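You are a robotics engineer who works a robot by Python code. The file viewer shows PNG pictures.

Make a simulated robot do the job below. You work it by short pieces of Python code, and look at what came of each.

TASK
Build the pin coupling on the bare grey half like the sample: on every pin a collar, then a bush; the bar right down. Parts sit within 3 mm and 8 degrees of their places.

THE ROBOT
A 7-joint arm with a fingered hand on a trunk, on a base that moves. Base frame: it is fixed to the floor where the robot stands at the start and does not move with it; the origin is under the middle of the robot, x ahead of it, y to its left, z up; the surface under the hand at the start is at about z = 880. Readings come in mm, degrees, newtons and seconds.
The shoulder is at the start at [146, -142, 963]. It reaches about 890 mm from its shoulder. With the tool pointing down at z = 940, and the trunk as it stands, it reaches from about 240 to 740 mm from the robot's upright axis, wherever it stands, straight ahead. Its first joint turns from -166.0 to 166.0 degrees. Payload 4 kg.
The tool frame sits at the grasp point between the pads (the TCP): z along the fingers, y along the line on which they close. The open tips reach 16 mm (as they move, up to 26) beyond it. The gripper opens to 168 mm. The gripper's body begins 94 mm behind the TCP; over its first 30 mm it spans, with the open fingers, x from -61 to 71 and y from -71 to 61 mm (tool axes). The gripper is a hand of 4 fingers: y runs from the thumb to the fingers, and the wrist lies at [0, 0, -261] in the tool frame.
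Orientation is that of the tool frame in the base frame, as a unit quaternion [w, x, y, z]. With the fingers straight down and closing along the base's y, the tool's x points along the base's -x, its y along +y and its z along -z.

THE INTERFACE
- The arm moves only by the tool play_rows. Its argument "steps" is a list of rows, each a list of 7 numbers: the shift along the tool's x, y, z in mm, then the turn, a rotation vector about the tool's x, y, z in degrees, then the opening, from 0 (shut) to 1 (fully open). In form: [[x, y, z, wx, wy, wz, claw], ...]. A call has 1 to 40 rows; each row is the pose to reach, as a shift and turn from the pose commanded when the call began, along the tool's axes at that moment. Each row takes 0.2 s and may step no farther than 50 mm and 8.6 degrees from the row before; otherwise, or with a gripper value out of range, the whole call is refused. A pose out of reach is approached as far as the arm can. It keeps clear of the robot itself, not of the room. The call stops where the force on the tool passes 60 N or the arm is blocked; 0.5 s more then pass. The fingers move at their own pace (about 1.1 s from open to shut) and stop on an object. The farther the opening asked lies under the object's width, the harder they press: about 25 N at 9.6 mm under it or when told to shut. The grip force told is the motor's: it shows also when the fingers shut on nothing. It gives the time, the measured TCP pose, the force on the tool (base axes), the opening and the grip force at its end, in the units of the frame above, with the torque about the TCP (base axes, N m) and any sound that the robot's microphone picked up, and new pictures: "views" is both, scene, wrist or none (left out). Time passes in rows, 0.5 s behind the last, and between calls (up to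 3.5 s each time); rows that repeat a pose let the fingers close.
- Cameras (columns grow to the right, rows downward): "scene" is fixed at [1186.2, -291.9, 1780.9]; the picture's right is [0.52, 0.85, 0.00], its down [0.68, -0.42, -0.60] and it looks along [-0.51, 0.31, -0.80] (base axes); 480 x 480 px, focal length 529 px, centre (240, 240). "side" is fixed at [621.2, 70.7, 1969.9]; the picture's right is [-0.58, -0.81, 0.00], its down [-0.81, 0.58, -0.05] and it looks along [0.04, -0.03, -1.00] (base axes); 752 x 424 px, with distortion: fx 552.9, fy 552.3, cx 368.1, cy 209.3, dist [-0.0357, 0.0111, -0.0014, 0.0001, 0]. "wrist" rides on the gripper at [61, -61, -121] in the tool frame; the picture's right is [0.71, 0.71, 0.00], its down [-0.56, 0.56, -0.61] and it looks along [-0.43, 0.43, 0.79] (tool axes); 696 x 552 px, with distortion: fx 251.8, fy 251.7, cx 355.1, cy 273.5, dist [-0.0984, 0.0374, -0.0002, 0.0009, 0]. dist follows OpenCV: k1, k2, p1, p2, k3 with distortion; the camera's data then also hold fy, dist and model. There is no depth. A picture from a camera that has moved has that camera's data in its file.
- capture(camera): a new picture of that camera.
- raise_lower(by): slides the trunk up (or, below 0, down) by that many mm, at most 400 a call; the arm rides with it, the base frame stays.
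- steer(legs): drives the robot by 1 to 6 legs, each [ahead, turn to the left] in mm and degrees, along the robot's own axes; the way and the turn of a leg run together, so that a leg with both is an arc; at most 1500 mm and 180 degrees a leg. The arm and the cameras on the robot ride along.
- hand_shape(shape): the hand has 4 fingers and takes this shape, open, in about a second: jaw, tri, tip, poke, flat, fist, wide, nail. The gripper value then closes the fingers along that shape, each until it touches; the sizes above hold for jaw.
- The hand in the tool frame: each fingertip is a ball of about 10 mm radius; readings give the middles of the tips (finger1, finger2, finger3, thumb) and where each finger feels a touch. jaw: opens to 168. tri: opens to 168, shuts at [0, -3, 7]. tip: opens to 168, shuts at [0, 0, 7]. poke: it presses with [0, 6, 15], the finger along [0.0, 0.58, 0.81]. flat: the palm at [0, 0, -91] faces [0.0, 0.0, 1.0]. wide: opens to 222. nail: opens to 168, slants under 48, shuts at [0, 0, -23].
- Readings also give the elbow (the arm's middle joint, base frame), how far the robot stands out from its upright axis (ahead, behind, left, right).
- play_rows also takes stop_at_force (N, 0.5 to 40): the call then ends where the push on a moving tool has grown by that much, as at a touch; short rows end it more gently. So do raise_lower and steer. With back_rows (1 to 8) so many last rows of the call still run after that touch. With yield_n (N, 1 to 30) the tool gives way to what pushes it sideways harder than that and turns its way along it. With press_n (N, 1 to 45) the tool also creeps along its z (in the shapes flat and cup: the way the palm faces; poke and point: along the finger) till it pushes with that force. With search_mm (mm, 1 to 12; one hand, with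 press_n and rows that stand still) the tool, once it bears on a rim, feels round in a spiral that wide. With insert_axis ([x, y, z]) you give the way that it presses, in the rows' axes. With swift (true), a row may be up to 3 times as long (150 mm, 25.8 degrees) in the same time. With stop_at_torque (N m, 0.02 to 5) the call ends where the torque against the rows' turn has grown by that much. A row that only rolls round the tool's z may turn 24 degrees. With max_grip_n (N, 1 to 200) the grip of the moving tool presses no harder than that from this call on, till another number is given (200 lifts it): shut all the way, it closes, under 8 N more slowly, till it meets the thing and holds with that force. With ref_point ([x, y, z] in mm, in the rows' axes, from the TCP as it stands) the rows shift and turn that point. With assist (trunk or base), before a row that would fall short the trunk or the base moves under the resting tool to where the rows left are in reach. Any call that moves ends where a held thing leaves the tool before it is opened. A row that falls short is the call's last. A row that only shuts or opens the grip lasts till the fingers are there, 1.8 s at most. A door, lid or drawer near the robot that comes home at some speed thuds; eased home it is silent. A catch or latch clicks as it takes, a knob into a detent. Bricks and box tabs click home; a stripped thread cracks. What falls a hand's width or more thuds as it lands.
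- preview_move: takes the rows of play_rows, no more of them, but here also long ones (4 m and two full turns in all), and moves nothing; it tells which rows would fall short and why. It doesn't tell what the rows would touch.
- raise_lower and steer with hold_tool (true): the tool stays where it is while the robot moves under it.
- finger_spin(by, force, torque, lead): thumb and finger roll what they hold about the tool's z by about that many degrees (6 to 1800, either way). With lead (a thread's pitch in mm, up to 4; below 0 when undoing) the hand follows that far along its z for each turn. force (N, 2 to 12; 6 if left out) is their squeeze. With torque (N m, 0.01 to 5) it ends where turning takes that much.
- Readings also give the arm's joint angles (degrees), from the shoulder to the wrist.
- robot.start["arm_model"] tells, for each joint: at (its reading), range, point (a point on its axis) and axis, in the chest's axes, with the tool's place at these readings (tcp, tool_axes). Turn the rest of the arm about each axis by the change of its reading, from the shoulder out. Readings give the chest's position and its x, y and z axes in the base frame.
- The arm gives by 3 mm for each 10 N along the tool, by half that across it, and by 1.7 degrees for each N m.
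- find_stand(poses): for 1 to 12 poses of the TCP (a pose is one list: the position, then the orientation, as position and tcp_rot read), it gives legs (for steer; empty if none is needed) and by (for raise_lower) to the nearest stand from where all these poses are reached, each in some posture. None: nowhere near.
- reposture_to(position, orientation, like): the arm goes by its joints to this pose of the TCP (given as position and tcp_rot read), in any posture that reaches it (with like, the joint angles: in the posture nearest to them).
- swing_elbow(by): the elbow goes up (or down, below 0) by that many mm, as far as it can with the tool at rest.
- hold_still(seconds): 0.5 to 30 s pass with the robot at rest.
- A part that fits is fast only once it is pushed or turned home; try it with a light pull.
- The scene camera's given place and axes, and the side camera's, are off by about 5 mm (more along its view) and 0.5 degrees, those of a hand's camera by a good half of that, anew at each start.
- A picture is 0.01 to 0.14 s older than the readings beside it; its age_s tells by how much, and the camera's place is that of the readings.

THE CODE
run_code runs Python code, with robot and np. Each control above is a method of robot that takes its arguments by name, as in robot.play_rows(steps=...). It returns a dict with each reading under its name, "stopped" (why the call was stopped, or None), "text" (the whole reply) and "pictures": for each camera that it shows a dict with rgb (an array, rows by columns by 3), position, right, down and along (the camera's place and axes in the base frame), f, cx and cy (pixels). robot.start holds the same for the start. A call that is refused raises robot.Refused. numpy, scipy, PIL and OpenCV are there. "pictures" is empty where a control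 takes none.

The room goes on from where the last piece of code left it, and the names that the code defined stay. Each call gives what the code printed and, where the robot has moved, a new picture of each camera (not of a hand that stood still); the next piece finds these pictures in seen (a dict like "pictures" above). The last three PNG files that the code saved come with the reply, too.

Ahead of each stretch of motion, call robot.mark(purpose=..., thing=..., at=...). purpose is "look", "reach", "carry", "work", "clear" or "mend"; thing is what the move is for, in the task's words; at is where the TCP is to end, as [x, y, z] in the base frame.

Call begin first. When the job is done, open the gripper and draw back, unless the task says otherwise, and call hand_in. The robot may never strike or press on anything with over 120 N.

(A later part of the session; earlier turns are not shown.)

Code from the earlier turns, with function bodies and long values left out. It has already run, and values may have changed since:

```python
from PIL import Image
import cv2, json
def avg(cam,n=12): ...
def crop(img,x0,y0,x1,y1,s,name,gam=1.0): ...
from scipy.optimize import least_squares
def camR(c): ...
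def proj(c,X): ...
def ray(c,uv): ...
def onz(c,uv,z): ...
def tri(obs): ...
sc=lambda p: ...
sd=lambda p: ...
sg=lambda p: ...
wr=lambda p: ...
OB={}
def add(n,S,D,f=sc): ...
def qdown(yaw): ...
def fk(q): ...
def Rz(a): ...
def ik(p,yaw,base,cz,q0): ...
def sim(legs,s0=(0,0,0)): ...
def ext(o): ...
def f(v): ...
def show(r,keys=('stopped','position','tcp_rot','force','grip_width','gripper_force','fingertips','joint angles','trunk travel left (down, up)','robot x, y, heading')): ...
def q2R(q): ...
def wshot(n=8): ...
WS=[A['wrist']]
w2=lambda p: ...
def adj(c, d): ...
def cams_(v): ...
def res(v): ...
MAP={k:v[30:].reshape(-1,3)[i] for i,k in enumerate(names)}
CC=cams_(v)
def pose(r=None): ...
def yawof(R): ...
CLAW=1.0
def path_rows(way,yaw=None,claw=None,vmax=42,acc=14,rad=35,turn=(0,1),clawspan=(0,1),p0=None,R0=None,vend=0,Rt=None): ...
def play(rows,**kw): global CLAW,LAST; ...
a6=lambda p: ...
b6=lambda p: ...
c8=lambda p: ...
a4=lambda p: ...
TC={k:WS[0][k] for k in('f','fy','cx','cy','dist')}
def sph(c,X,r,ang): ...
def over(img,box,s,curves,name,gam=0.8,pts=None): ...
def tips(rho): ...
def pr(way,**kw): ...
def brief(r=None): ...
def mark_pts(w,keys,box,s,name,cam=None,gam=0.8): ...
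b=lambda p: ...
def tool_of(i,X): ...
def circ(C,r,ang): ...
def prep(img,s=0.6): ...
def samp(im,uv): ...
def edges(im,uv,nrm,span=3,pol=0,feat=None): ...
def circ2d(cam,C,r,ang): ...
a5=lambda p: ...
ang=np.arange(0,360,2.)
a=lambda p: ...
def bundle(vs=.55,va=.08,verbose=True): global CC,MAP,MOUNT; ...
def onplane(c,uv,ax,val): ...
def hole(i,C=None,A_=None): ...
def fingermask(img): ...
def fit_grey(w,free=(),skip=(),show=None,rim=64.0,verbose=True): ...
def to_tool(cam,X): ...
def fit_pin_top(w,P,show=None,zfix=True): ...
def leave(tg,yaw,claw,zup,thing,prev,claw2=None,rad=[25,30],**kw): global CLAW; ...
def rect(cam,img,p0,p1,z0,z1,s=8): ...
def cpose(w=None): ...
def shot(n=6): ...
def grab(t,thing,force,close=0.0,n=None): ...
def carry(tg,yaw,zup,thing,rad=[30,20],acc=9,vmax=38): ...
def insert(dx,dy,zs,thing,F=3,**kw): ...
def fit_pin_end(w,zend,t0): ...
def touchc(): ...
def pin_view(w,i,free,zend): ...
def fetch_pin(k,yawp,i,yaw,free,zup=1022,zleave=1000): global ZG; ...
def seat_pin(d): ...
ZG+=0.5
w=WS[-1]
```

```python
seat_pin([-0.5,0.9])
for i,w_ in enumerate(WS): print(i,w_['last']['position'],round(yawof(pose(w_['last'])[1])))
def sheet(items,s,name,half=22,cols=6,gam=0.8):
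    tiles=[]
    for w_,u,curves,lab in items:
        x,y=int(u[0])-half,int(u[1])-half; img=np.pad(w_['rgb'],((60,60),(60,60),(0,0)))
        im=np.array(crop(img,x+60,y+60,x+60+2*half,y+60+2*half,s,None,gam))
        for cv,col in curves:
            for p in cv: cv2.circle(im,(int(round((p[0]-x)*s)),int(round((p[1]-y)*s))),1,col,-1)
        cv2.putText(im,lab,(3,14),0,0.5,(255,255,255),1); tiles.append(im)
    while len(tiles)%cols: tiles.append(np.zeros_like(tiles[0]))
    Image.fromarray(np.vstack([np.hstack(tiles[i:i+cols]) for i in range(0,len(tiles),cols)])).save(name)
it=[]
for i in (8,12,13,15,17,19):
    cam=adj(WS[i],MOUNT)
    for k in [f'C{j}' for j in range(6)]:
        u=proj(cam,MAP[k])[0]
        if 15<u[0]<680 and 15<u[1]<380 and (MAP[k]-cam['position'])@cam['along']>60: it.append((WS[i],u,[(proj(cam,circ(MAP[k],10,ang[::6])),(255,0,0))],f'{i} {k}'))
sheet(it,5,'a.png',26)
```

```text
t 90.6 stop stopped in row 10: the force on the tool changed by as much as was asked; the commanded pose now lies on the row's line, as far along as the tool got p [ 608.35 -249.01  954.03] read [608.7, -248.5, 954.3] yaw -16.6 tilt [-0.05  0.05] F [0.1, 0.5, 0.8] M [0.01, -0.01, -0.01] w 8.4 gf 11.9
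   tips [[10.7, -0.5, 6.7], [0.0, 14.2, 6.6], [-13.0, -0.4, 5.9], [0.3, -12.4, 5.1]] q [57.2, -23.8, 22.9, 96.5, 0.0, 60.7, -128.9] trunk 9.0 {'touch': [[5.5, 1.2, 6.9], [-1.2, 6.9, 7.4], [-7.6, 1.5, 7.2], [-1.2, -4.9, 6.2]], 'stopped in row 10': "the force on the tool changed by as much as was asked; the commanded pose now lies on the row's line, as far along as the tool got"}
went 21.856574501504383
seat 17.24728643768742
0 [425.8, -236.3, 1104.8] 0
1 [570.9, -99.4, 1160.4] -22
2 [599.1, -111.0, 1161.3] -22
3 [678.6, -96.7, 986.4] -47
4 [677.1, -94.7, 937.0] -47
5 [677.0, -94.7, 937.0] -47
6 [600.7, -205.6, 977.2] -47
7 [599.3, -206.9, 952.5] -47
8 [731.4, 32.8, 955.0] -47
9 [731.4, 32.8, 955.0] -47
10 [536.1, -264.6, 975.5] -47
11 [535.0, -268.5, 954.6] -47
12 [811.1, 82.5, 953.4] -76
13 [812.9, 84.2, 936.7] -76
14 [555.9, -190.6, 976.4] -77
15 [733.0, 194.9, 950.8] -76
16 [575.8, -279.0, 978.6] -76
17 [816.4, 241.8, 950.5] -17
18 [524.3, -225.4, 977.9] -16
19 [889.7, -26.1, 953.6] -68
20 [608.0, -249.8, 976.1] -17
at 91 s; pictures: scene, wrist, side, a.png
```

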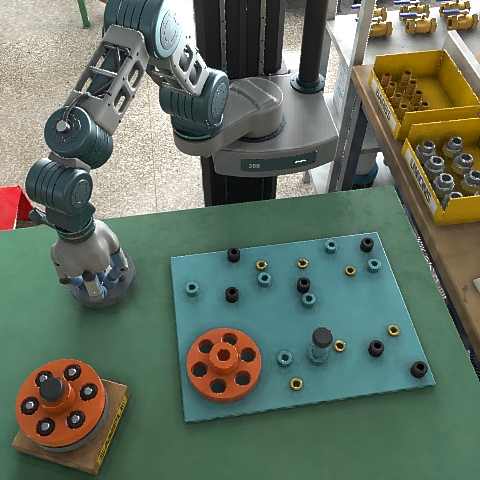

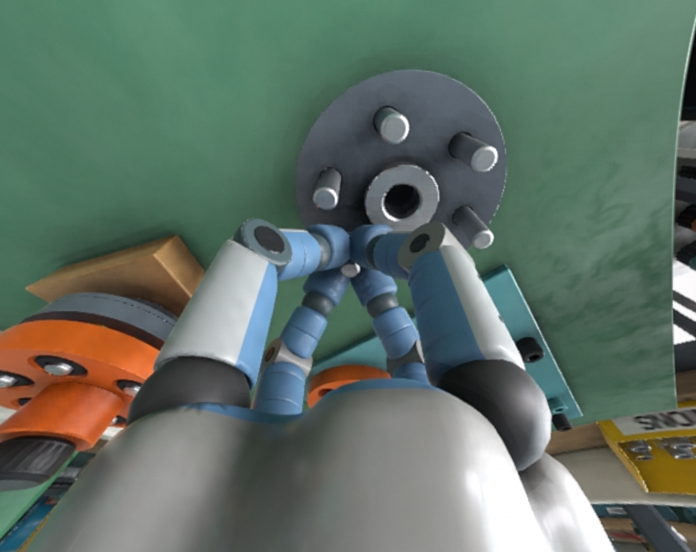

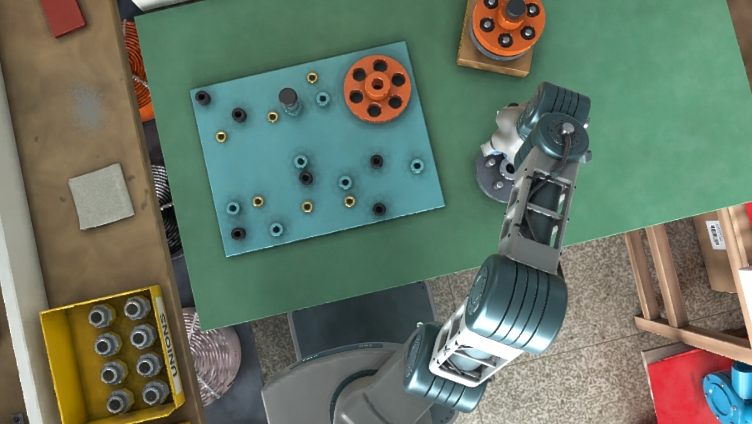

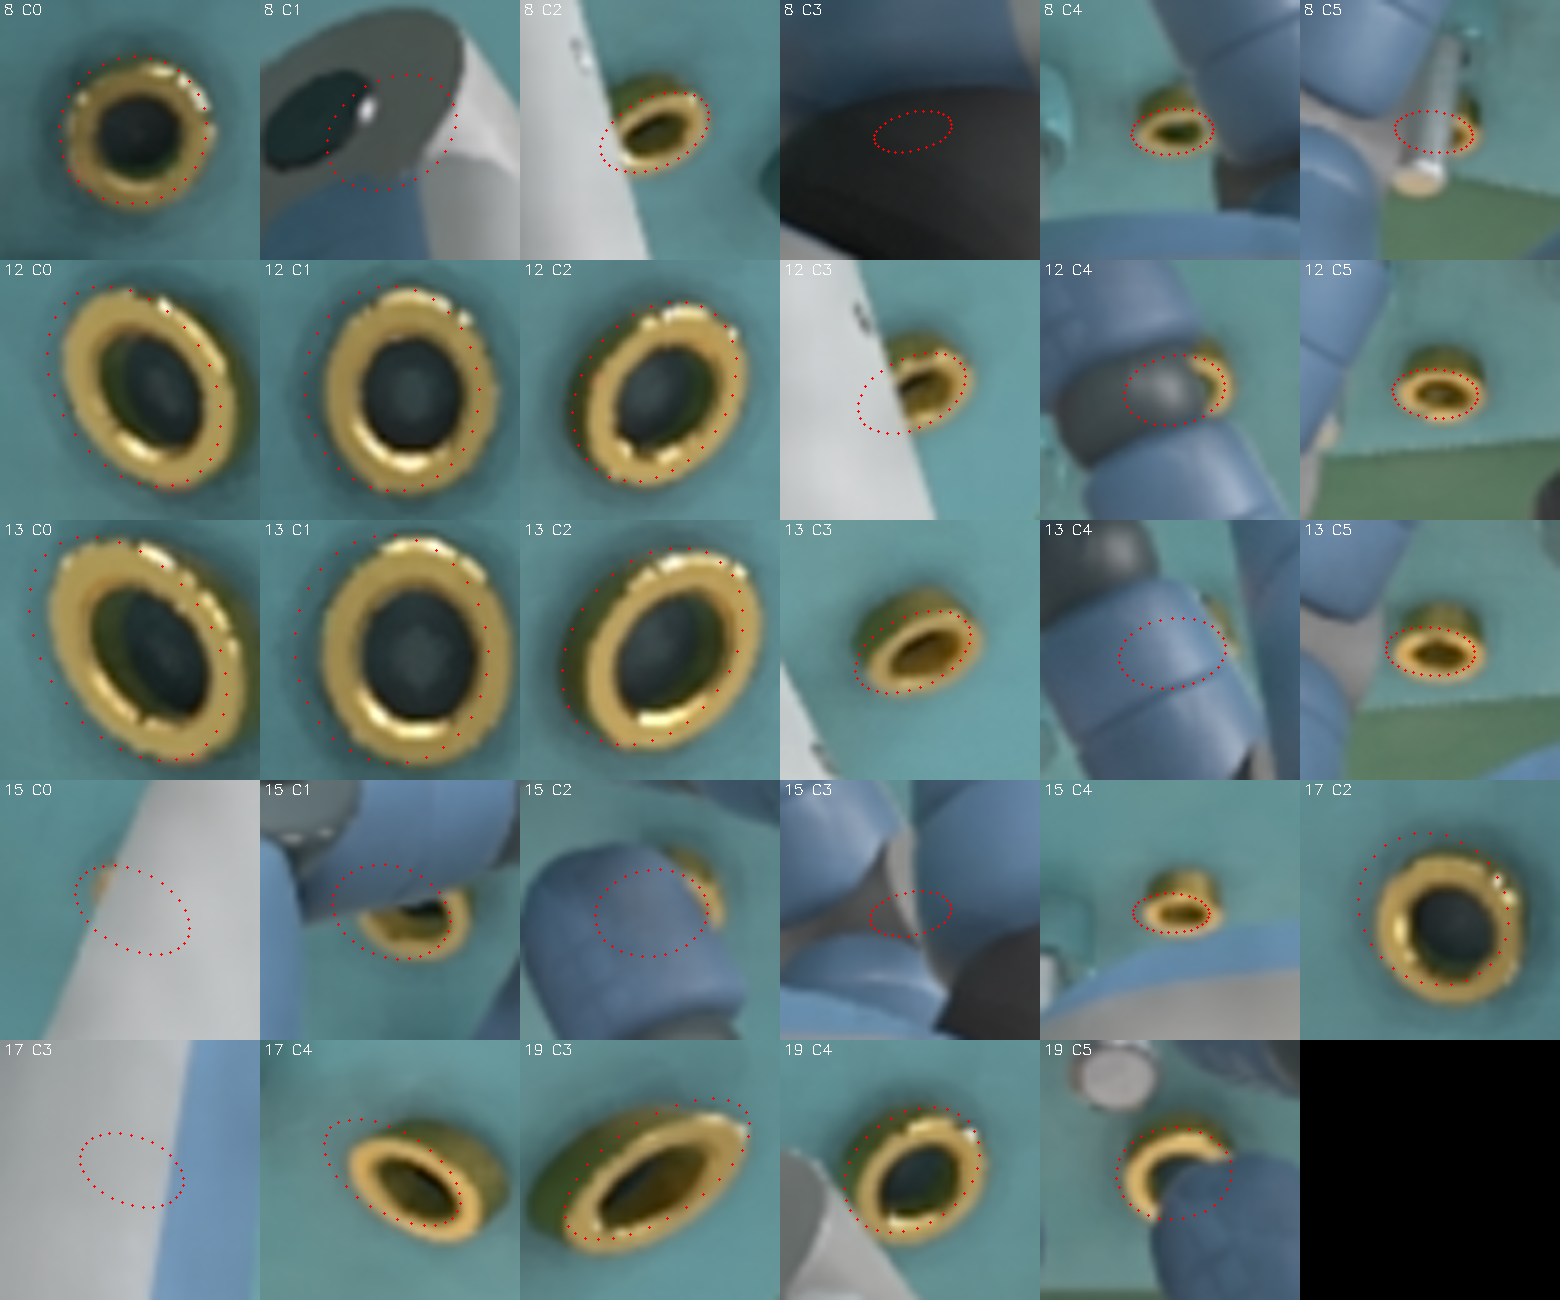

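```python
def coarse(cam,sc,P,inner,outer,rng=6):
    g=np.arange(-rng,rng+.1,.5); D=np.array([(x,y,0) for x in g for y in g])
    f=lambda pts: samp(sc[...,None],proj(cam,(P+D[:,None]+pts[None]).reshape(-1,3))).reshape(len(D),-1).mean(1)
    s=f(inner)-f(outer); return P+D[np.argmax(s)],s.max()
a20=np.arange(0,360,15.)
def fit_collar(w,P,cam=None,rng=6):
    cam=cam or adj(w,MOUNT); im=prep(w['rgb'],0.5); gf=lambda V:V[...,0]-0.6*V[...,2]; a=np.arange(0,360,10.); Z=[0,0,0]
    Q,s0=coarse(cam,gf(im),np.array(P,float),circ(Z,8.4,a20),np.vstack([circ(Z,11.5,a20),circ(Z,4.5,a20)]),rng)
    for it in range(3):
        u,n=circ2d(cam,Q,9.8,a); e,g=edges(im,u,n,2,-1,gf); ok=g>12
        if ok.sum()<8: return Q,cam,0,e[ok]
        s=least_squares(lambda v:np.r_[((proj(cam,circ([v[0],v[1],P[2]],v[2],a[ok]))-e[ok])*n[ok]).sum(1)/.3,(v[2]-9.8)/.1],[Q[0],Q[1],9.8],loss='cauchy'); Q=np.r_[s.x[:2],P[2]]
    return Q,cam,int((np.abs(s.fun[:-1])<2).sum()),e[ok]
def fit_bush(w,P,cam=None,rng=6):
    cam=cam or adj(w,MOUNT); im=prep(w['rgb'],0.5); gf=lambda V:V.mean(-1); a=np.arange(0,360,10.); Z=[0,0,0]
    Q,s0=coarse(cam,np.minimum(gf(im),70),np.array(P,float),circ(Z,9,a20),np.vstack([circ(Z,4.8,a20),circ(Z,2,a20)]),rng)
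    for it in range(3):
        u,n=circ2d(cam,Q-[0,0,.5],6.8,a); e,g=edges(im,u,n,2,1,gf); ok=(g>4)&(gf(samp(im,e+n*1.5))<90)
        if ok.sum()<8: return Q,cam,0,e[ok]
        s=least_squares(lambda v:np.r_[((proj(cam,circ([v[0],v[1],P[2]-.5],v[2],a[ok]))-e[ok])*n[ok]).sum(1)/.3,(v[2]-6.8)/.2],[Q[0],Q[1],6.8],loss='cauchy'); Q=np.r_[s.x[:2],P[2]]
    return Q,cam,int((np.abs(s.fun[:-1])<2).sum()),e[ok]
it=[]
for i in (8,12,13,14,15,17,19):
    cam=adj(WS[i],MOUNT)
    for k in [f'{g}{j}' for g in 'CB' for j in range(6)]:
        u=proj(cam,MAP[k])[0]; dv=MAP[k]-cam['position']
        if 25<u[0]<670 and 25<u[1]<370 and dv@cam['along']>60 and np.linalg.norm(dv[:2])<1.5*abs(dv[2]):
            Q,_,nn,e=(fit_collar if k[0]=='C' else fit_bush)(WS[i],MAP[k])
            if nn>=29: OB[k][i]=proj(cam,Q)[0]; it.append((WS[i],u,[(proj(cam,circ(Q,10 if k[0]=='C' else 12,ang[::6])),(255,0,0)),(e,(255,255,0))],f'{i} {k} {nn}'))
sheet(it,4,'a.png',32,gam=0.6)
for i,k in ((8,'P1'),(12,'P2'),(15,'P3'),(17,'P4'),(19,'P5')):
    Q,cam=fit_pin_top(WS[i],MAP[k]); OB[k][i]=proj(cam,Q)[0]
for i,free in ((7,(0,1,4,5)),(16,(0,)),(20,())):
    C,An,cam=fit_grey(WS[i],free,rim=64.35)
    for j in range(6): OB[f'H{j}'][i]=proj(cam,hole(j,C,An))[0]
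bundle()
```

```text
grey [ 567.66 -235.18  926.15  163.5     6.27] d [ 0.72  0.51 -0.1 ] n [117, 30, 30, 30, 30] med 0.2520048093247137
grey [ 566.81 -236.21  926.41  163.09    6.42] d [-0.13 -0.52  0.15] n [115, 30] med 0.17455173349863876
grey [ 567.59 -236.05  927.11  163.41    6.3 ] d [ 0.65 -0.36  0.85] n [114] med 0.18375122370715916
62.79857915306013 496
[[-0.91  1.23 -2.84  0.1  -0.25 -0.26]
 [ 1.58  0.38 -2.44  0.09  0.38  0.04]
 [ 3.03 -1.58 -0.63 -0.01 -0.05 -0.1 ]
 [-0.05 -0.17 -0.29 -0.04 -0.01  0.03]
 [ 0.41  0.02 -0.75 -0.04  0.03  0.12]
 [ 0.44  0.45  0.32 -0.03  0.   -0.02]
 [ 0.38  0.97  1.25 -0.01 -0.02 -0.12]
 [ 0.35  0.26 -0.72  0.01  0.01  0.02]
 [-0.57 -0.35  0.08  0.01 -0.04  0.04]
 [-0.    0.41 -1.13 -0.01  0.    0.  ]
 [ 0.2   0.14 -0.26  0.03  0.03 -0.01]
 [-0.27 -0.2   0.29  0.    0.    0.  ]
 [-0.25 -0.2   0.24  0.02 -0.04 -0.01]
 [-0.22  0.05  0.   -0.   -0.01 -0.  ]
 [ 0.2   0.03  0.48 -0.01  0.05 -0.06]
 [-0.4  -0.15  0.14  0.01 -0.01  0.02]
 [-0.11 -0.15 -0.32  0.02  0.02 -0.05]
 [ 0.33 -0.57  0.68  0.02  0.    0.01]]
sd mount [0.39 1.74 2.17 0.07 0.06 0.06]
T0 [581.65 -95.52 890.92] [0.89 0.77 2.88] {}
T1 [747.96 309.39 890.91] [0.85 0.92 2.88] {}
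T2 [1061.6   180.06  890.88] [0.88 0.9  2.88] {}
T3 [ 893.47 -225.24  890.9 ] [0.66 0.62 2.87] {}
C0 [696.06  50.58 899.11] [0.47 0.43 2.78] {}
C1 [735.15 123.99 898.89] [0.49 0.45 2.78] {}
C2 [798.85 196.01 898.89] [0.54 0.51 2.79] {}
C3 [945.97 182.08 899.03] [0.67 0.6  2.78] {}
C4 [919.5   77.48 898.99] [0.58 0.51 2.78] {}
C5 [938.62 -30.97 899.05] [0.66 0.61 2.78] {}
B0 [649.54  14.07 913.38] [0.49 0.45 2.78] {3: [-0.7, 0.4]}
B1 [728.17 -36.41 913.7 ] [0.46 0.45 2.78] {}
B2 [781.2   94.05 913.44] [0.49 0.45 2.78] {2: [0.7, 0.4]}
B3 [768.14 262.58 913.52] [0.61 0.63 2.79] {}
B4 [958.24 129.04 913.55] [0.68 0.6  2.79] {}
B5 [1027.48  167.59  913.54] [0.85 0.84 2.79] {}
P0 [676.3  -95.52 939.12] [0.47 0.44 2.77] {}
P1 [730.31  36.34 939.13] [0.53 0.44 2.77] {}
P2 [812.82  83.94 938.95] [0.52 0.47 2.77] {}
P3 [733.04 197.93 939.06] [0.56 0.55 2.77] {}
P4 [814.33 242.59 939.08] [0.61 0.58 2.77] {}
P5 [889.29 -22.73 939.05] [0.56 0.52 2.77] {}
bar0 [912.96  32.72 973.41] [0.73 0.69 2.91] {}
O0 [ 844.25 -120.34  941.44] [0.69 0.54 2.8 ] {}
H0 [ 524.72 -223.23  924.19] [0.48 0.44 2.78] {}
H1 [ 556.72 -193.02  924.24] [0.47 0.43 2.77] {}
H2 [ 598.97 -205.5   924.15] [0.48 0.42 2.77] {}
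H3 [ 609.13 -248.43  924.2 ] [0.49 0.43 2.77] {}
H4 [ 577.16 -278.65  924.12] [0.5  0.46 2.77] {3: [-0.2, 0.6]}
H5 [ 534.93 -266.12  924.15] [0.49 0.45 2.78] {}
G0 [ 566.82 -235.9   931.38] [0.52 0.46 2.83] {}
at 91 s; pictures: a.png
```

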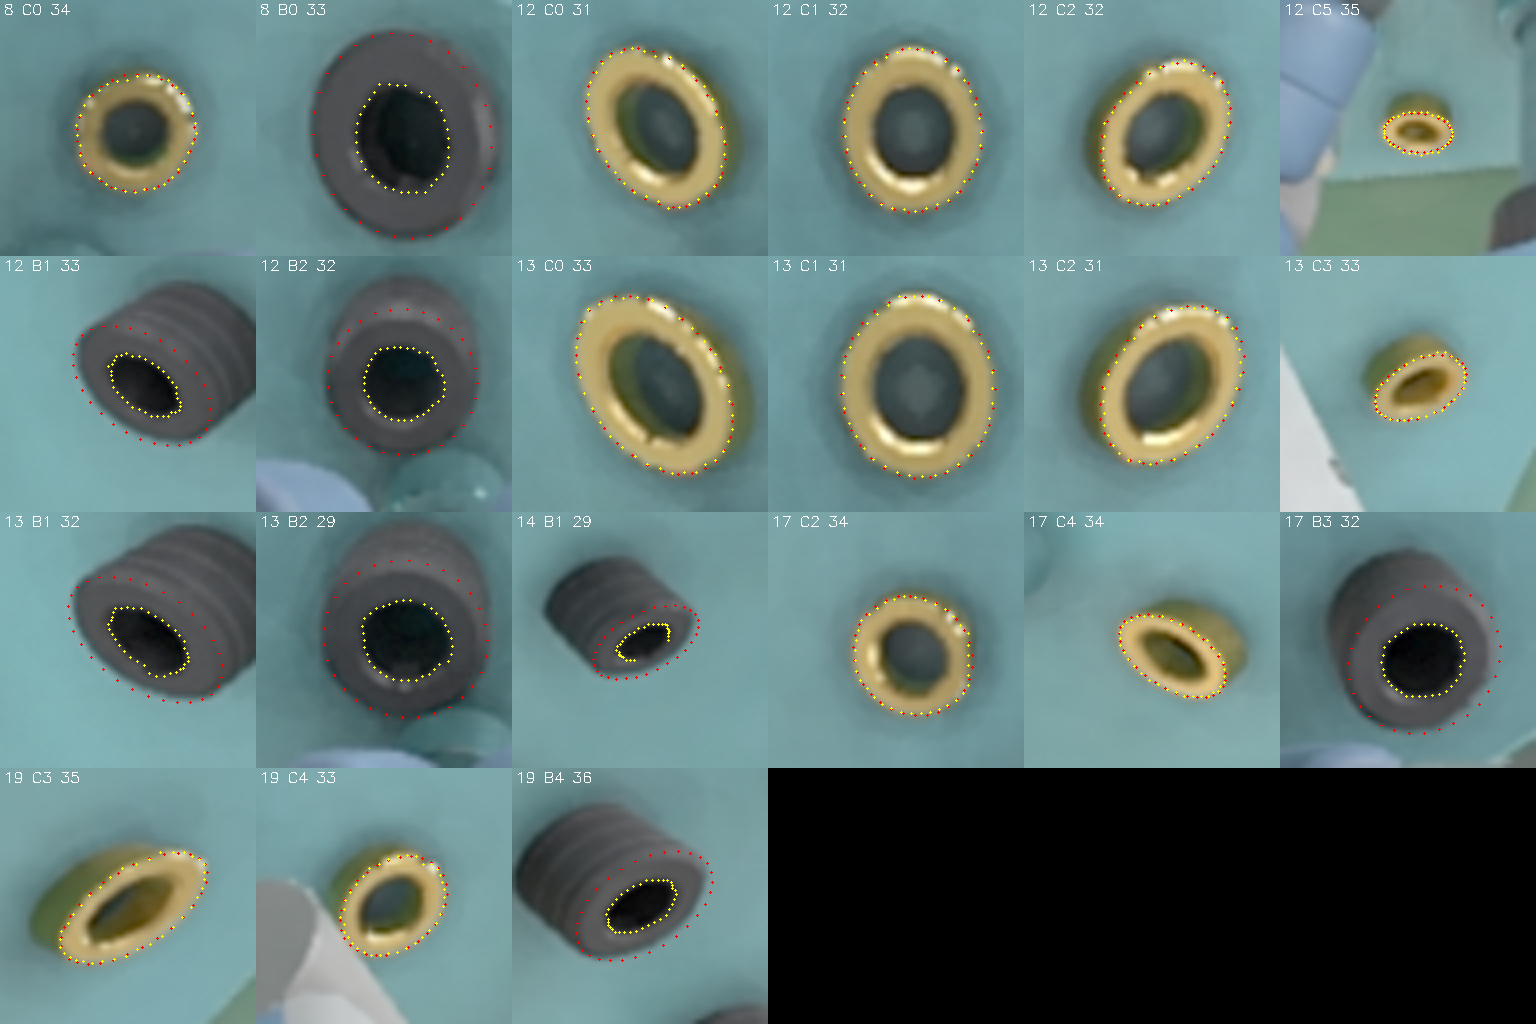

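```python
GC=np.mean([MAP[f'H{i}'] for i in range(6)],0); GA=np.mean([(np.degrees(np.arctan2(*(MAP[f'H{i}']-GC)[1::-1]))+60*i-163.5+180)%360-180 for i in range(6)])+163.5
print(GC,GA)
# heights of collar, bush, socket from outlines
ct=None
items=[]
for i,k,r_,hs in ((19,'C3',10,(6,7,8)),(17,'C4',10,(6,7,8)),(19,'B4',12,(20,22,24)),(12,'B1',12,(20,22,24))):
    cam=CC[i]; items.append((WS[i],proj(cam,MAP[k]-[0,0,hs[1]/2])[0],[(proj(cam,circ(MAP[k]-[0,0,h_],r_,ang[::4])),c_) for h_,c_ in zip(hs,[(255,0,0),(255,255,0),(0,0,255)])],k))
for i,k in ((13,'P1'),(19,'P2')):
    cam=CC[i]; items.append((WS[i],proj(cam,MAP[k]-[0,0,40])[0],[(proj(cam,circ(MAP[k]-[0,0,h_],12,ang[::4])),c_) for h_,c_ in zip((33,48),[(255,0,0),(255,255,0)])],k))
sheet(items,7,'a.png',36,3,0.6)
ZT=891.5
def fingerpts(rho):
    A_=np.array([rho,6.5]); C_=np.array([50+.45*(rho-13),-45-.15*(rho-13)]); d=(C_-A_)/np.linalg.norm(C_-A_); D_=np.array([55,-100.]); L=np.linalg.norm(C_-A_)
    P=[(*(A_+d*s),min(12.5,10+s/5)) for s in np.arange(0,L,2.)]+[(*(C_+(D_-C_)*s),14) for s in np.arange(0,1.01,.1)]
    return np.array(P)
def clearance(xy,z,yaw,rho,obst,sweep=100):
    F=fingerpts(rho); best=(99,None)
    for k in range(4):
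        a=np.radians(yaw+90*k); X=xy[0]+F[:,0]*np.cos(a); Y=xy[1]+F[:,0]*np.sin(a); Z=z-F[:,1]
        for nm,(ox,oy,r_,top) in obst.items():
            dr=np.hypot(X-ox,Y-oy)-r_; dz=np.maximum(0,Z-top); d=np.where(dr>0,np.hypot(dr,dz),dz+np.where(dz>0,0,dr))-F[:,2]
            if d.min()<best[0]: best=(round(d.min(),1),nm)
    return best
def obstacles(skip):
    o={}
    for k,P in MAP.items():
        if k in skip: continue
        if k[0]=='P': o[k]=(P[0],P[1],12.3,ZT+15)
        if k[0]=='C': o[k]=(P[0],P[1],10,P[2])
        if k[0]=='B': o[k]=(P[0],P[1],12,P[2])
        if k=='bar0': o[k]=(P[0],P[1],16.3,P[2]); o['barsock']=(P[0],P[1],18,ZT+16)
        if k=='O0': o[k]=(P[0],P[1],23,P[2]); o['Odisc']=(P[0],P[1],64.5,ZT+25)
    return o
for j in range(6):
    k=f'C{j}'; print(k,[(y,*clearance(MAP[k],907.5,y,23.5,obstacles([k]))) for y in (-16.5,-30,-38,-46.5,-53,-60,-67.5,-76.5,-90)])
for j in range(6):
    k=f'B{j}'; print(k,[(y,*clearance(MAP[k],914,y,27,obstacles([k]+[f'C{i}' for i in range(6)]))) for y in (-16.5,-30,-38,-46.5,-53,-60,-67.5,-76.5,-90)])
pins={f'p{i}':(*hole(i)[:2],6,GC[2]+32) for i in range(6) if i!=2}; pins['boss']=(GC[0],GC[1],22.5,GC[2]+7)
for dz in (40,30,25,20,16): print(dz,[clearance(hole(2),GC[2]+dz,-46.5,rho,pins) for rho in (17.5,22,25)])
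```

```text
[ 566.94 -235.83  924.17] 163.4101280435088
C0 [(-16.5, np.float64(-12.4), 'P1'), (-30, np.float64(-12.2), 'P1'), (-38, np.float64(-10.1), 'P1'), (-46.5, np.float64(-7.3), 'P1'), (-53, np.float64(-4.5), 'P1'), (-60, np.float64(-1.3), 'P1'), (-67.5, np.float64(2.3), 'P1'), (-76.5, np.float64(-1.9), 'P1'), (-90, np.float64(-7.9), 'P1')]
C1 [(-16.5, np.float64(1.0), 'B2'), (-30, np.float64(-1.9), 'B2'), (-38, np.float64(-1.8), 'B2'), (-46.5, np.float64(0.0), 'B2'), (-53, np.float64(2.3), 'B2'), (-60, np.float64(5.4), 'B2'), (-67.5, np.float64(9.2), 'B2'), (-76.5, np.float64(14.2), 'B2'), (-90, np.float64(8.5), 'B2')]
C2 [(-16.5, np.float64(-3.7), 'P4'), (-30, np.float64(-2.5), 'P4'), (-38, np.float64(-0.3), 'P4'), (-46.5, np.float64(3.0), 'P4'), (-53, np.float64(5.9), 'P4'), (-60, np.float64(9.2), 'P4'), (-67.5, np.float64(8.9), 'P4'), (-76.5, np.float64(4.6), 'P4'), (-90, np.float64(-0.7), 'P4')]
C3 [(-16.5, np.float64(6.2), 'B4'), (-30, np.float64(13.5), 'B4'), (-38, np.float64(11.3), 'B4'), (-46.5, np.float64(6.7), 'B4'), (-53, np.float64(3.6), 'B4'), (-60, np.float64(0.7), 'B4'), (-67.5, np.float64(-1.5), 'B4'), (-76.5, np.float64(-2.5), 'B4'), (-90, np.float64(-0.6), 'B4')]
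C4 [(-16.5, np.float64(-22.4), 'bar0'), (-30, np.float64(-12.1), 'bar0'), (-38, np.float64(-6.4), 'bar0'), (-46.5, np.float64(-1.1), 'barsock'), (-53, np.float64(2.0), 'barsock'), (-60, np.float64(-1.1), 'barsock'), (-67.5, np.float64(-5.6), 'bar0'), (-76.5, np.float64(-12.0), 'bar0'), (-90, np.float64(-22.3), 'bar0')]
C5 [(-16.5, np.float64(-2.5), 'P5'), (-30, np.float64(0.8), 'P5'), (-38, np.float64(3.9), 'P5'), (-46.5, np.float64(-3.5), 'bar0'), (-53, np.float64(-9.1), 'bar0'), (-60, np.float64(-14.0), 'bar0'), (-67.5, np.float64(-16.4), 'bar0'), (-76.5, np.float64(-13.8), 'bar0'), (-90, np.float64(-3.2), 'bar0')]
B0 [(-16.5, np.float64(34.9), 'B1'), (-30, np.float64(32.4), 'B1'), (-38, np.float64(32.6), 'B1'), (-46.5, np.float64(33.4), 'P1'), (-53, np.float64(30.9), 'P1'), (-60, np.float64(28.8), 'P1'), (-67.5, np.float64(27.5), 'P1'), (-76.5, np.float64(27.1), 'P1'), (-90, np.float64(29.0), 'P1')]
B1 [(-16.5, np.float64(19.2), 'P1'), (-30, np.float64(23.6), 'P0'), (-38, np.float64(22.6), 'P0'), (-46.5, np.float64(22.7), 'P0'), (-53, np.float64(23.7), 'P0'), (-60, np.float64(25.1), 'P1'), (-67.5, np.float64(22.1), 'P1'), (-76.5, np.float64(19.3), 'P1'), (-90, np.float64(17.4), 'P1')]
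B2 [(-16.5, np.float64(-9.0), 'P2'), (-30, np.float64(-9.0), 'P2'), (-38, np.float64(-9.0), 'P2'), (-46.5, np.float64(-6.1), 'P2'), (-53, np.float64(-3.1), 'P2'), (-60, np.float64(0.2), 'P2'), (-67.5, np.float64(-0.7), 'P2'), (-76.5, np.float64(-4.9), 'P2'), (-90, np.float64(-9.0), 'P2')]
B3 [(-16.5, np.float64(-0.5), 'P4'), (-30, np.float64(-0.5), 'P4'), (-38, np.float64(0.9), 'P4'), (-46.5, np.float64(3.5), 'P4'), (-53, np.float64(6.0), 'P4'), (-60, np.float64(9.2), 'P4'), (-67.5, np.float64(12.9), 'P4'), (-76.5, np.float64(9.3), 'P4'), (-90, np.float64(3.6), 'P4')]
B4 [(-16.5, np.float64(21.2), 'bar0'), (-30, np.float64(20.3), 'bar0'), (-38, np.float64(22.7), 'bar0'), (-46.5, np.float64(22.0), 'B5'), (-53, np.float64(20.5), 'B5'), (-60, np.float64(19.9), 'B5'), (-67.5, np.float64(20.4), 'B5'), (-76.5, np.float64(22.3), 'B5'), (-90, np.float64(27.6), 'B5')]
B5 [(-16.5, np.float64(35.8), 'B4'), (-30, np.float64(28.5), 'B4'), (-38, np.float64(24.9), 'B4'), (-46.5, np.float64(22.0), 'B4'), (-53, np.float64(20.5), 'B4'), (-60, np.float64(19.9), 'B4'), (-67.5, np.float64(20.4), 'B4'), (-76.5, np.float64(22.3), 'B4'), (-90, np.float64(27.6), 'B4')]
40 [(np.float64(10.7), 'p1'), (np.float64(9.1), 'p1'), (np.float64(8.1), 'p1')]
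30 [(np.float64(7.0), 'boss'), (np.float64(5.5), 'p1'), (np.float64(4.7), 'p1')]
25 [(np.float64(2.2), 'boss'), (np.float64(1.5), 'boss'), (np.float64(1.5), 'boss')]
20 [(np.float64(-2.4), 'boss'), (np.float64(-3.5), 'boss'), (np.float64(-3.5), 'boss')]
16 [(np.float64(-5.3), 'boss'), (np.float64(-7.5), 'boss'), (np.float64(-7.5), 'boss')]
at 91 s; pictures: a.png
```

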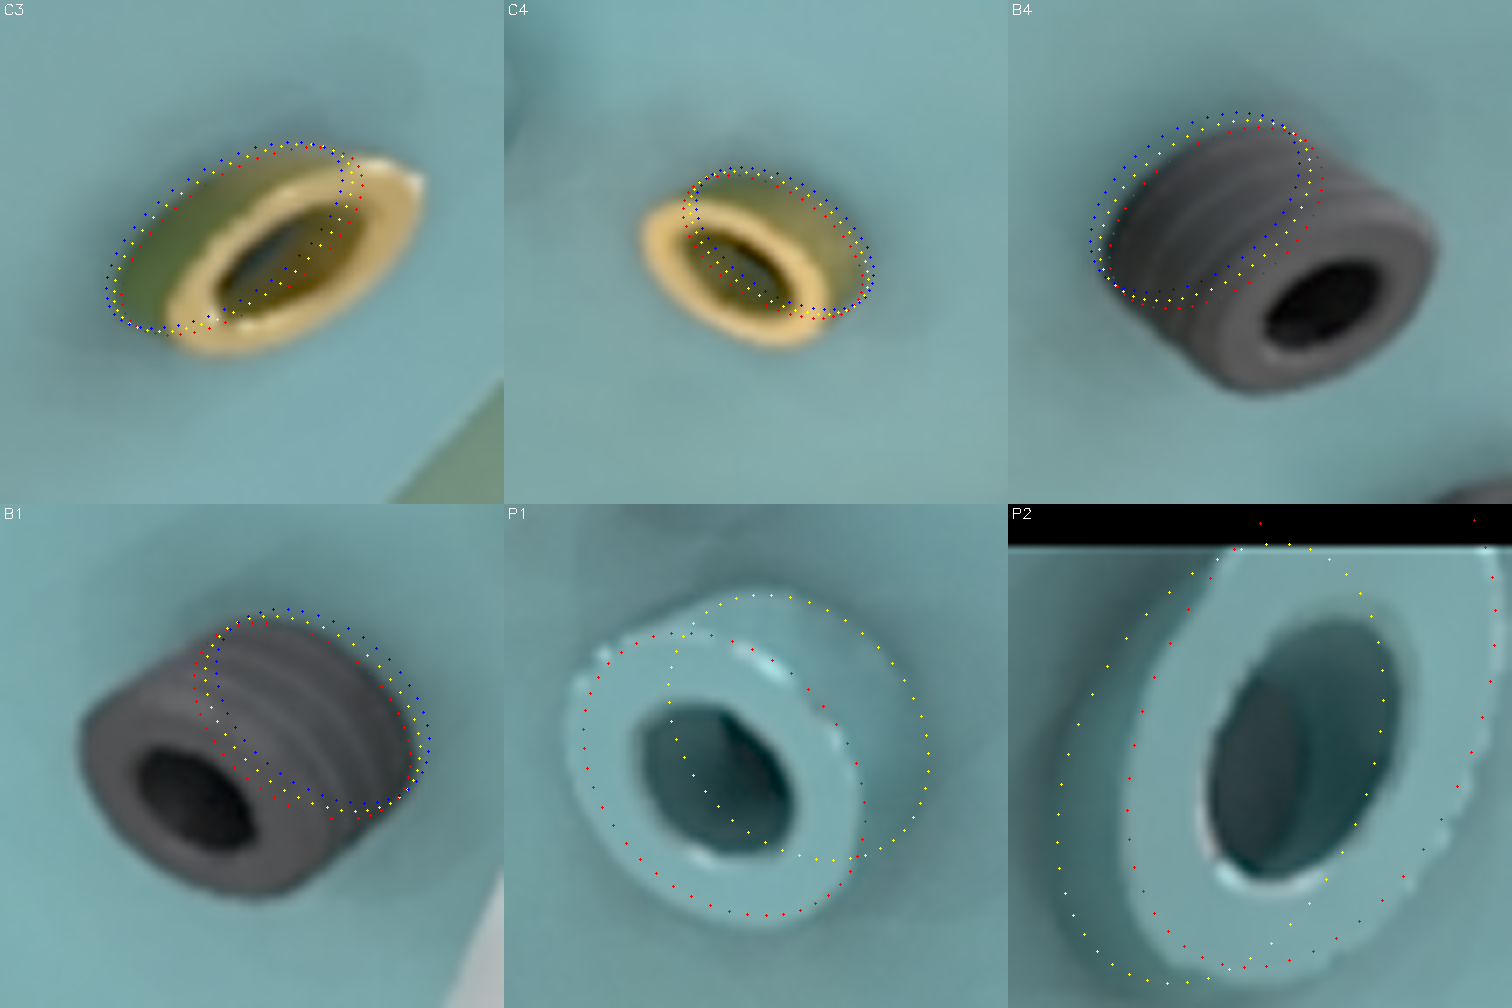

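```python
ZT=891.0
P=MAP['C1']; leave([P[0],P[1],926],-76.5,0.17,1000,'collar','pin')
def collar_look(P,name='a.png'):
    w=shot(); Q,cam,nn,e=fit_collar(w,P,rng=4); t=to_tool(cam,Q); print('collar in tool',t,'map err',Q-P,nn)
    over(w['rgb'],(290,190,410,310),7,[(proj(cam,circ(Q,10,ang[::4])),(255,0,0)),(e,(255,255,0))],name); return t
t=collar_look(P)
```

```text
t 91.6 stop None p [ 608.42 -249.    953.61] read [608.8, -248.5, 953.9] yaw -16.6 tilt [-0.11  0.06] F [-0.7, 0.3, 0.5] M [0.04, 0.0, -0.01] w 28.6 gf 0.1
   tips [[24.3, 0.0, 7.0], [0.0, 24.0, 7.2], [-23.7, 0.1, 6.3], [-0.1, -22.8, 6.0]] q [57.2, -23.8, 22.9, 96.5, 0.1, 60.7, -128.9] trunk 9.0 {'mean force': [-0.02, -0.15, 0.64]}
t 95.2 stop None p [734.91 124.61 926.04] read [734.0, 124.9, 926.0] yaw -76.2 tilt [ 0.08 -0.08] F [-0.6, -0.1, 0.3] M [0.01, -0.03, -0.03] w 28.5 gf 0.0
   tips [[24.3, 0.0, 7.0], [0.0, 24.0, 7.2], [-23.7, 0.1, 6.3], [0.4, -23.3, 6.6]] q [12.4, -28.5, -4.1, 138.1, 0.0, 45.9, -19.8] trunk 9.0 {}
collar in tool [-0.95  0.95 27.15] map err [ 0.95 -0.13  0.  ] 31
at 95 s; pictures: scene, wrist, side, a.png
```

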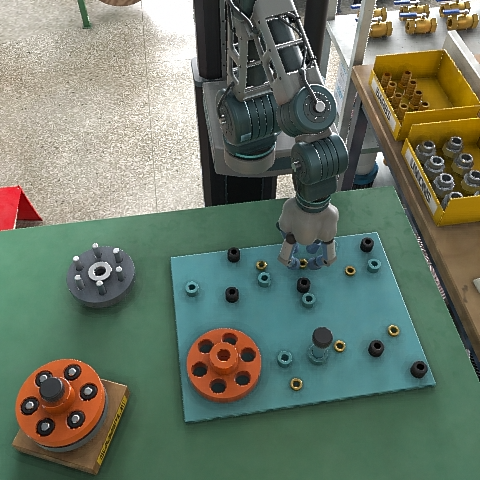

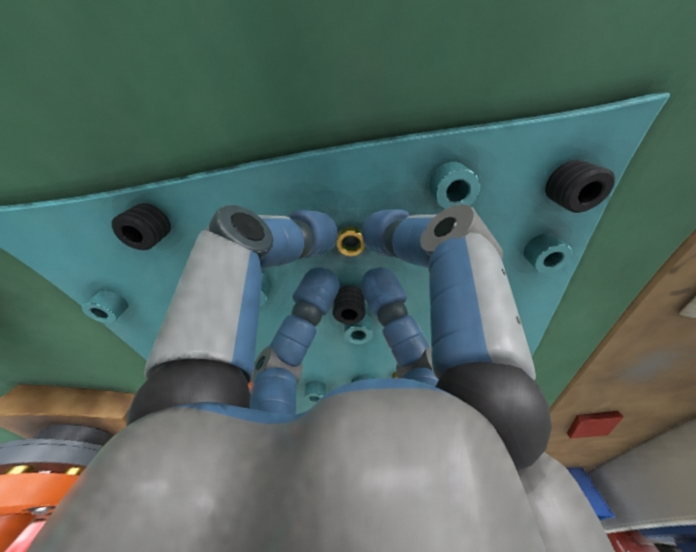

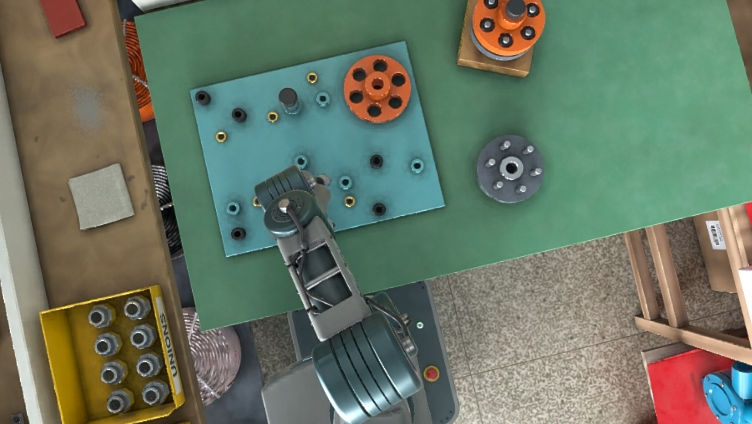

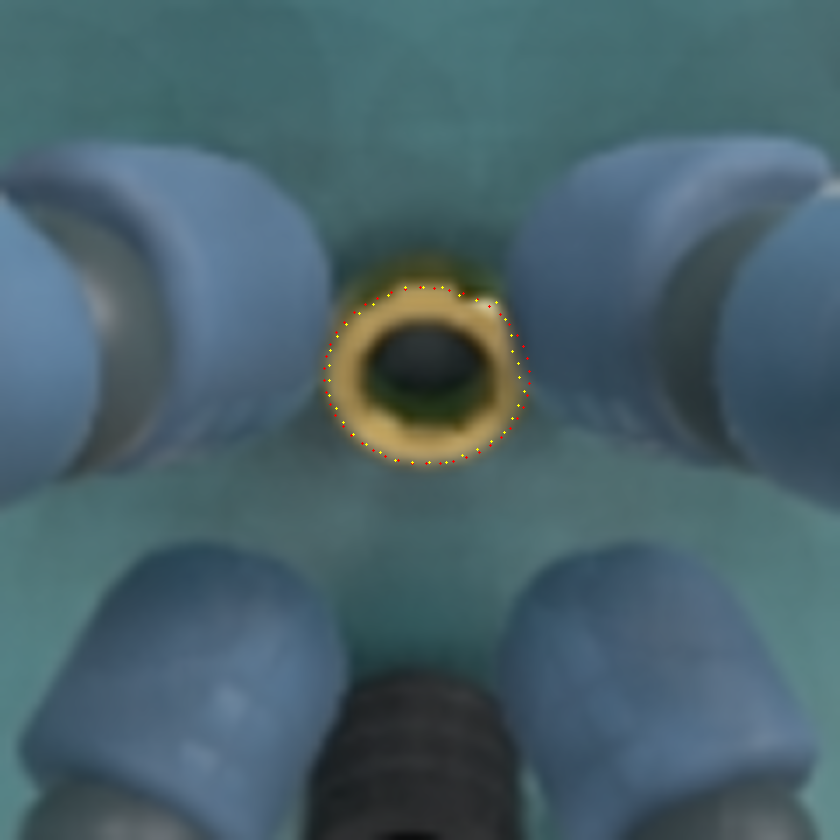

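```python
robot.mark(purpose='reach',thing='collar',at=[736,124,907])
play([[-0.6,0.3,z,0,0,0,CLAW] for z in (5,9,12,14,16,18,20,22,24,26)],stop_at_force=2); brief()
t=collar_look(P)
```

```text
t 97.4 stop stopped in row 8: the force on the tool changed by as much as was asked; the commanded pose now lies on the row's line, as far along as the tool got p [733.78 124.64 907.39] read [734.2, 125.0, 908.1] yaw -76.2 tilt [0.05 0.02] F [0.3, 0.0, 1.5] M [0.01, 0.02, 0.04] w 28.5 gf 0.1
   tips [[24.3, 0.0, 7.0], [0.0, 24.0, 7.2], [-23.7, 0.1, 6.3], [0.4, -23.3, 6.6]] q [12.4, -28.3, -0.9, 139.5, 0.0, 41.3, -19.9] trunk 9.0 {'touch': [[24.8, -2.2, 17.6], None, None, None], 'stopped in row 8': "the force on the tool changed by as much as was asked; the commanded pose now lies on the row's line, as far along as the tool got"}
collar in tool [-1.09  1.09  8.5 ] map err [-0.04 -0.14  0.  ] 35
at 97 s; pictures: scene, wrist, side, a.png
```

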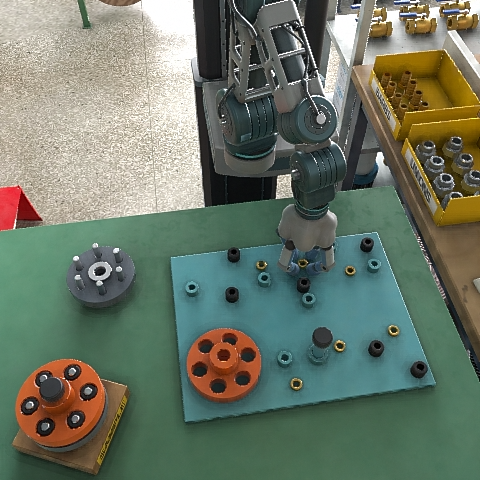

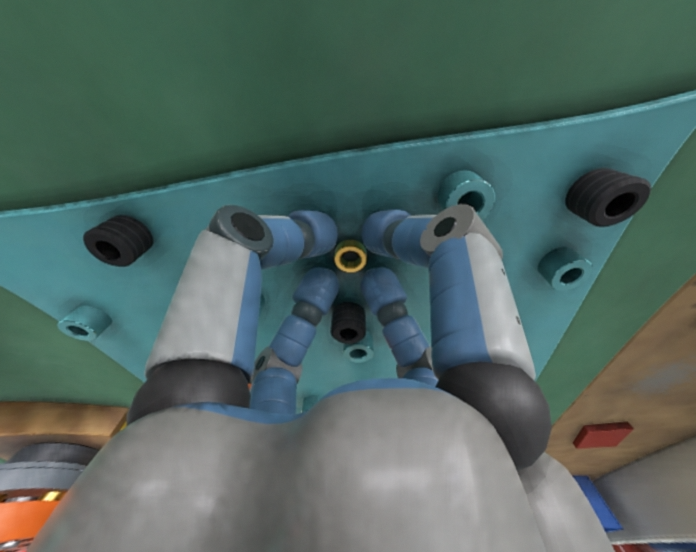

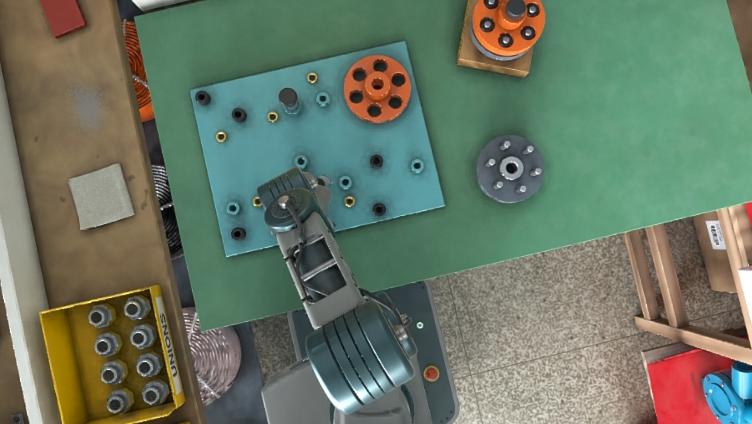

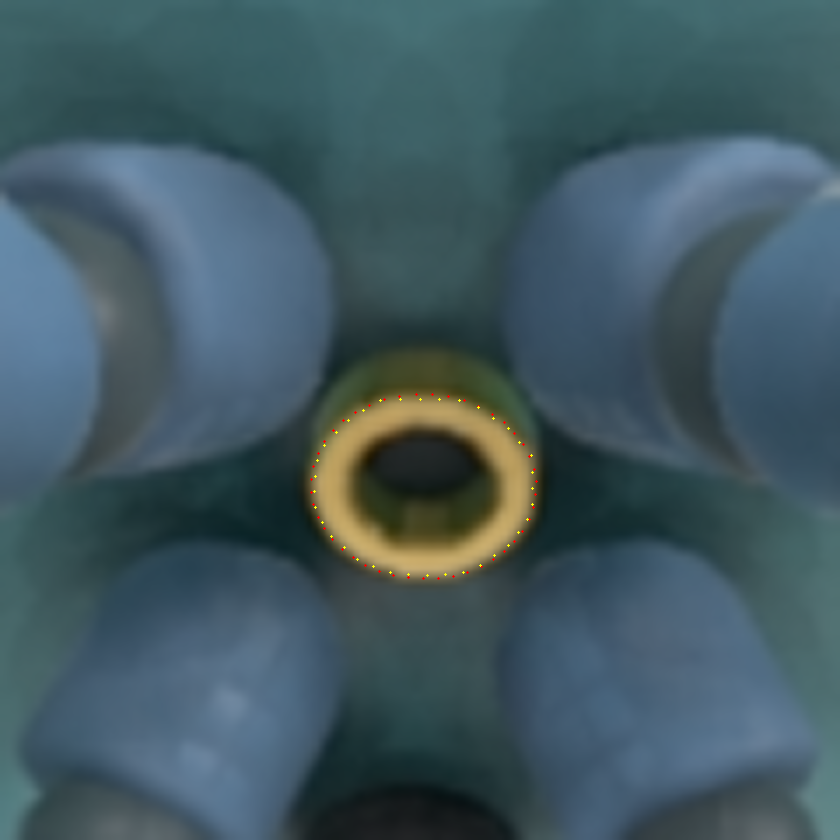

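```python
robot.mark(purpose='reach',thing='collar',at=[734,124.6,907.5])
play([[0,0,0,0,0,0,0.0]],max_grip_n=8); brief()
t=collar_look(P)
```

```text
t 98.2 stop None p [734.61 125.01 907.82] read [735.5, 125.5, 907.9] yaw -76.2 tilt [ 0.14 -0.05] F [0.4, 0.2, 3.1] M [-0.02, 0.0, -0.01] w 11.6 gf 2.0
   tips [[16.9, -0.2, 7.3], [0.5, 18.0, 7.2], [-17.4, -0.2, 7.1], [-0.3, -16.5, 6.8]] q [12.4, -28.3, -1.0, 139.4, 0.0, 41.4, -19.9] trunk 9.0 {'mean force': [-0.13, 0.13, 1.26], 'touch': [[10.1, 2.2, 10.9], [-0.3, 13.8, 14.0], [-9.8, -1.2, 11.2], [2.1, -9.9, 11.9]]}
collar in tool [-0.47  0.42  8.92] map err [0.   0.66 0.  ] 14
at 98 s; pictures: scene, wrist, side, a.png
```

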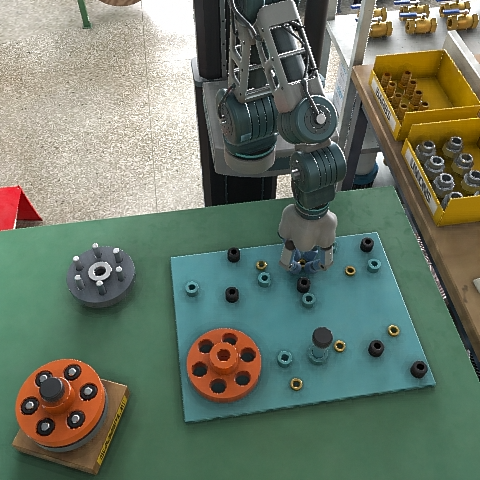

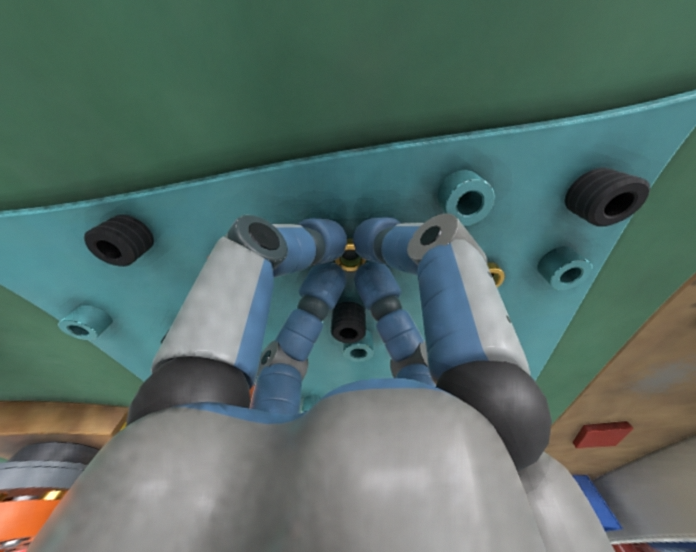

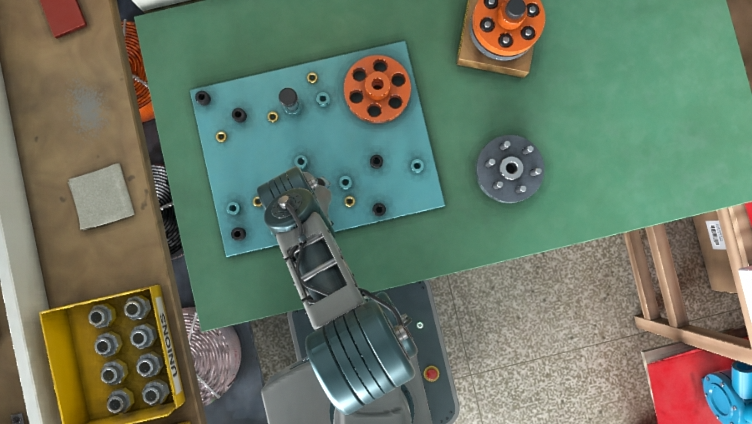

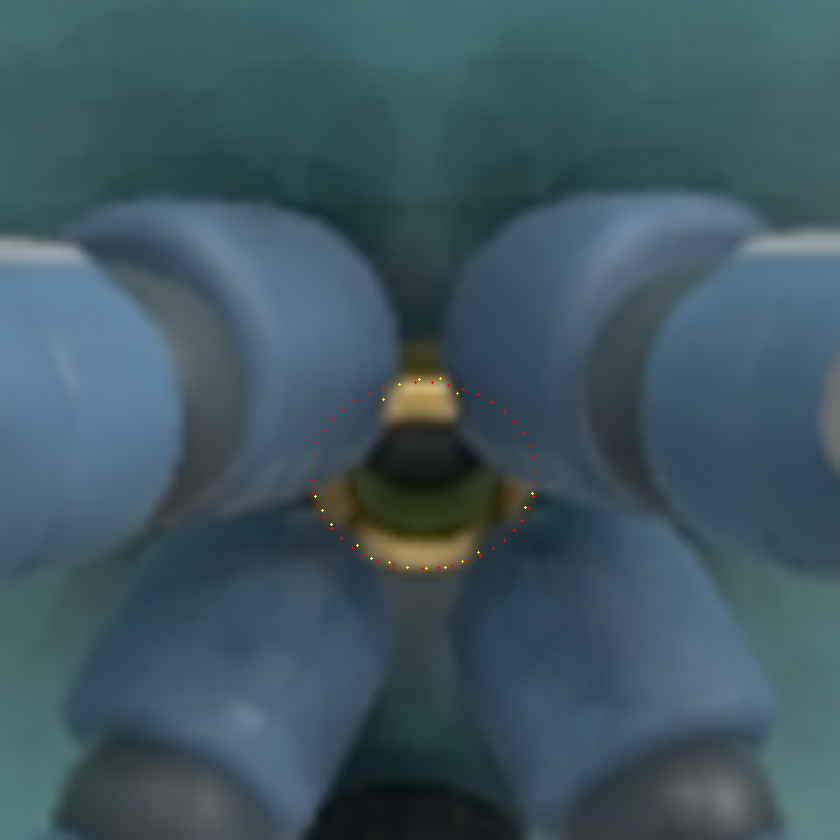

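```python
robot.mark(purpose='carry',thing='collar',at=[734,124.6,932])
play([[0,0,-z,0,0,0,0.0] for z in (2,8,16,24)]); brief()
def held_collar(w,z=8.9,name='a.png',t0=(0,0)):
    ct=adj(TC,MOUNT); Q,_,nn,e=fit_collar(w,[t0[0],t0[1],z],cam=ct,rng=3); print('held collar',Q,nn)
    if name: over(w['rgb'],(310,205,390,295),10,[(proj(ct,circ(Q,10,ang[::4])),(255,0,0)),(proj(ct,circ(Q+[0,0,8],6.3,ang[::4])),(0,255,255)),(e,(255,255,0))],name)
    return Q
w=shot(); Q=held_collar(w)
```

```text
t 99.5 stop None p [734.32 124.93 931.59] read [735.6, 124.9, 932.0] yaw -76.3 tilt [ 0.09 -0.07] F [0.9, -0.3, 0.3] M [0.01, 0.01, -0.02] w 0.3 gf 3.7
   tips [[11.8, -0.2, 7.9], [-0.6, 11.6, 8.6], [-12.4, 0.0, 8.0], [0.3, -10.1, 8.4]] q [12.4, -28.4, -4.9, 137.7, 0.1, 47.0, -19.9] trunk 9.0 {}
held collar [2.5 2.5 8.9] 0
at 100 s; pictures: scene, wrist, side, a.png
```

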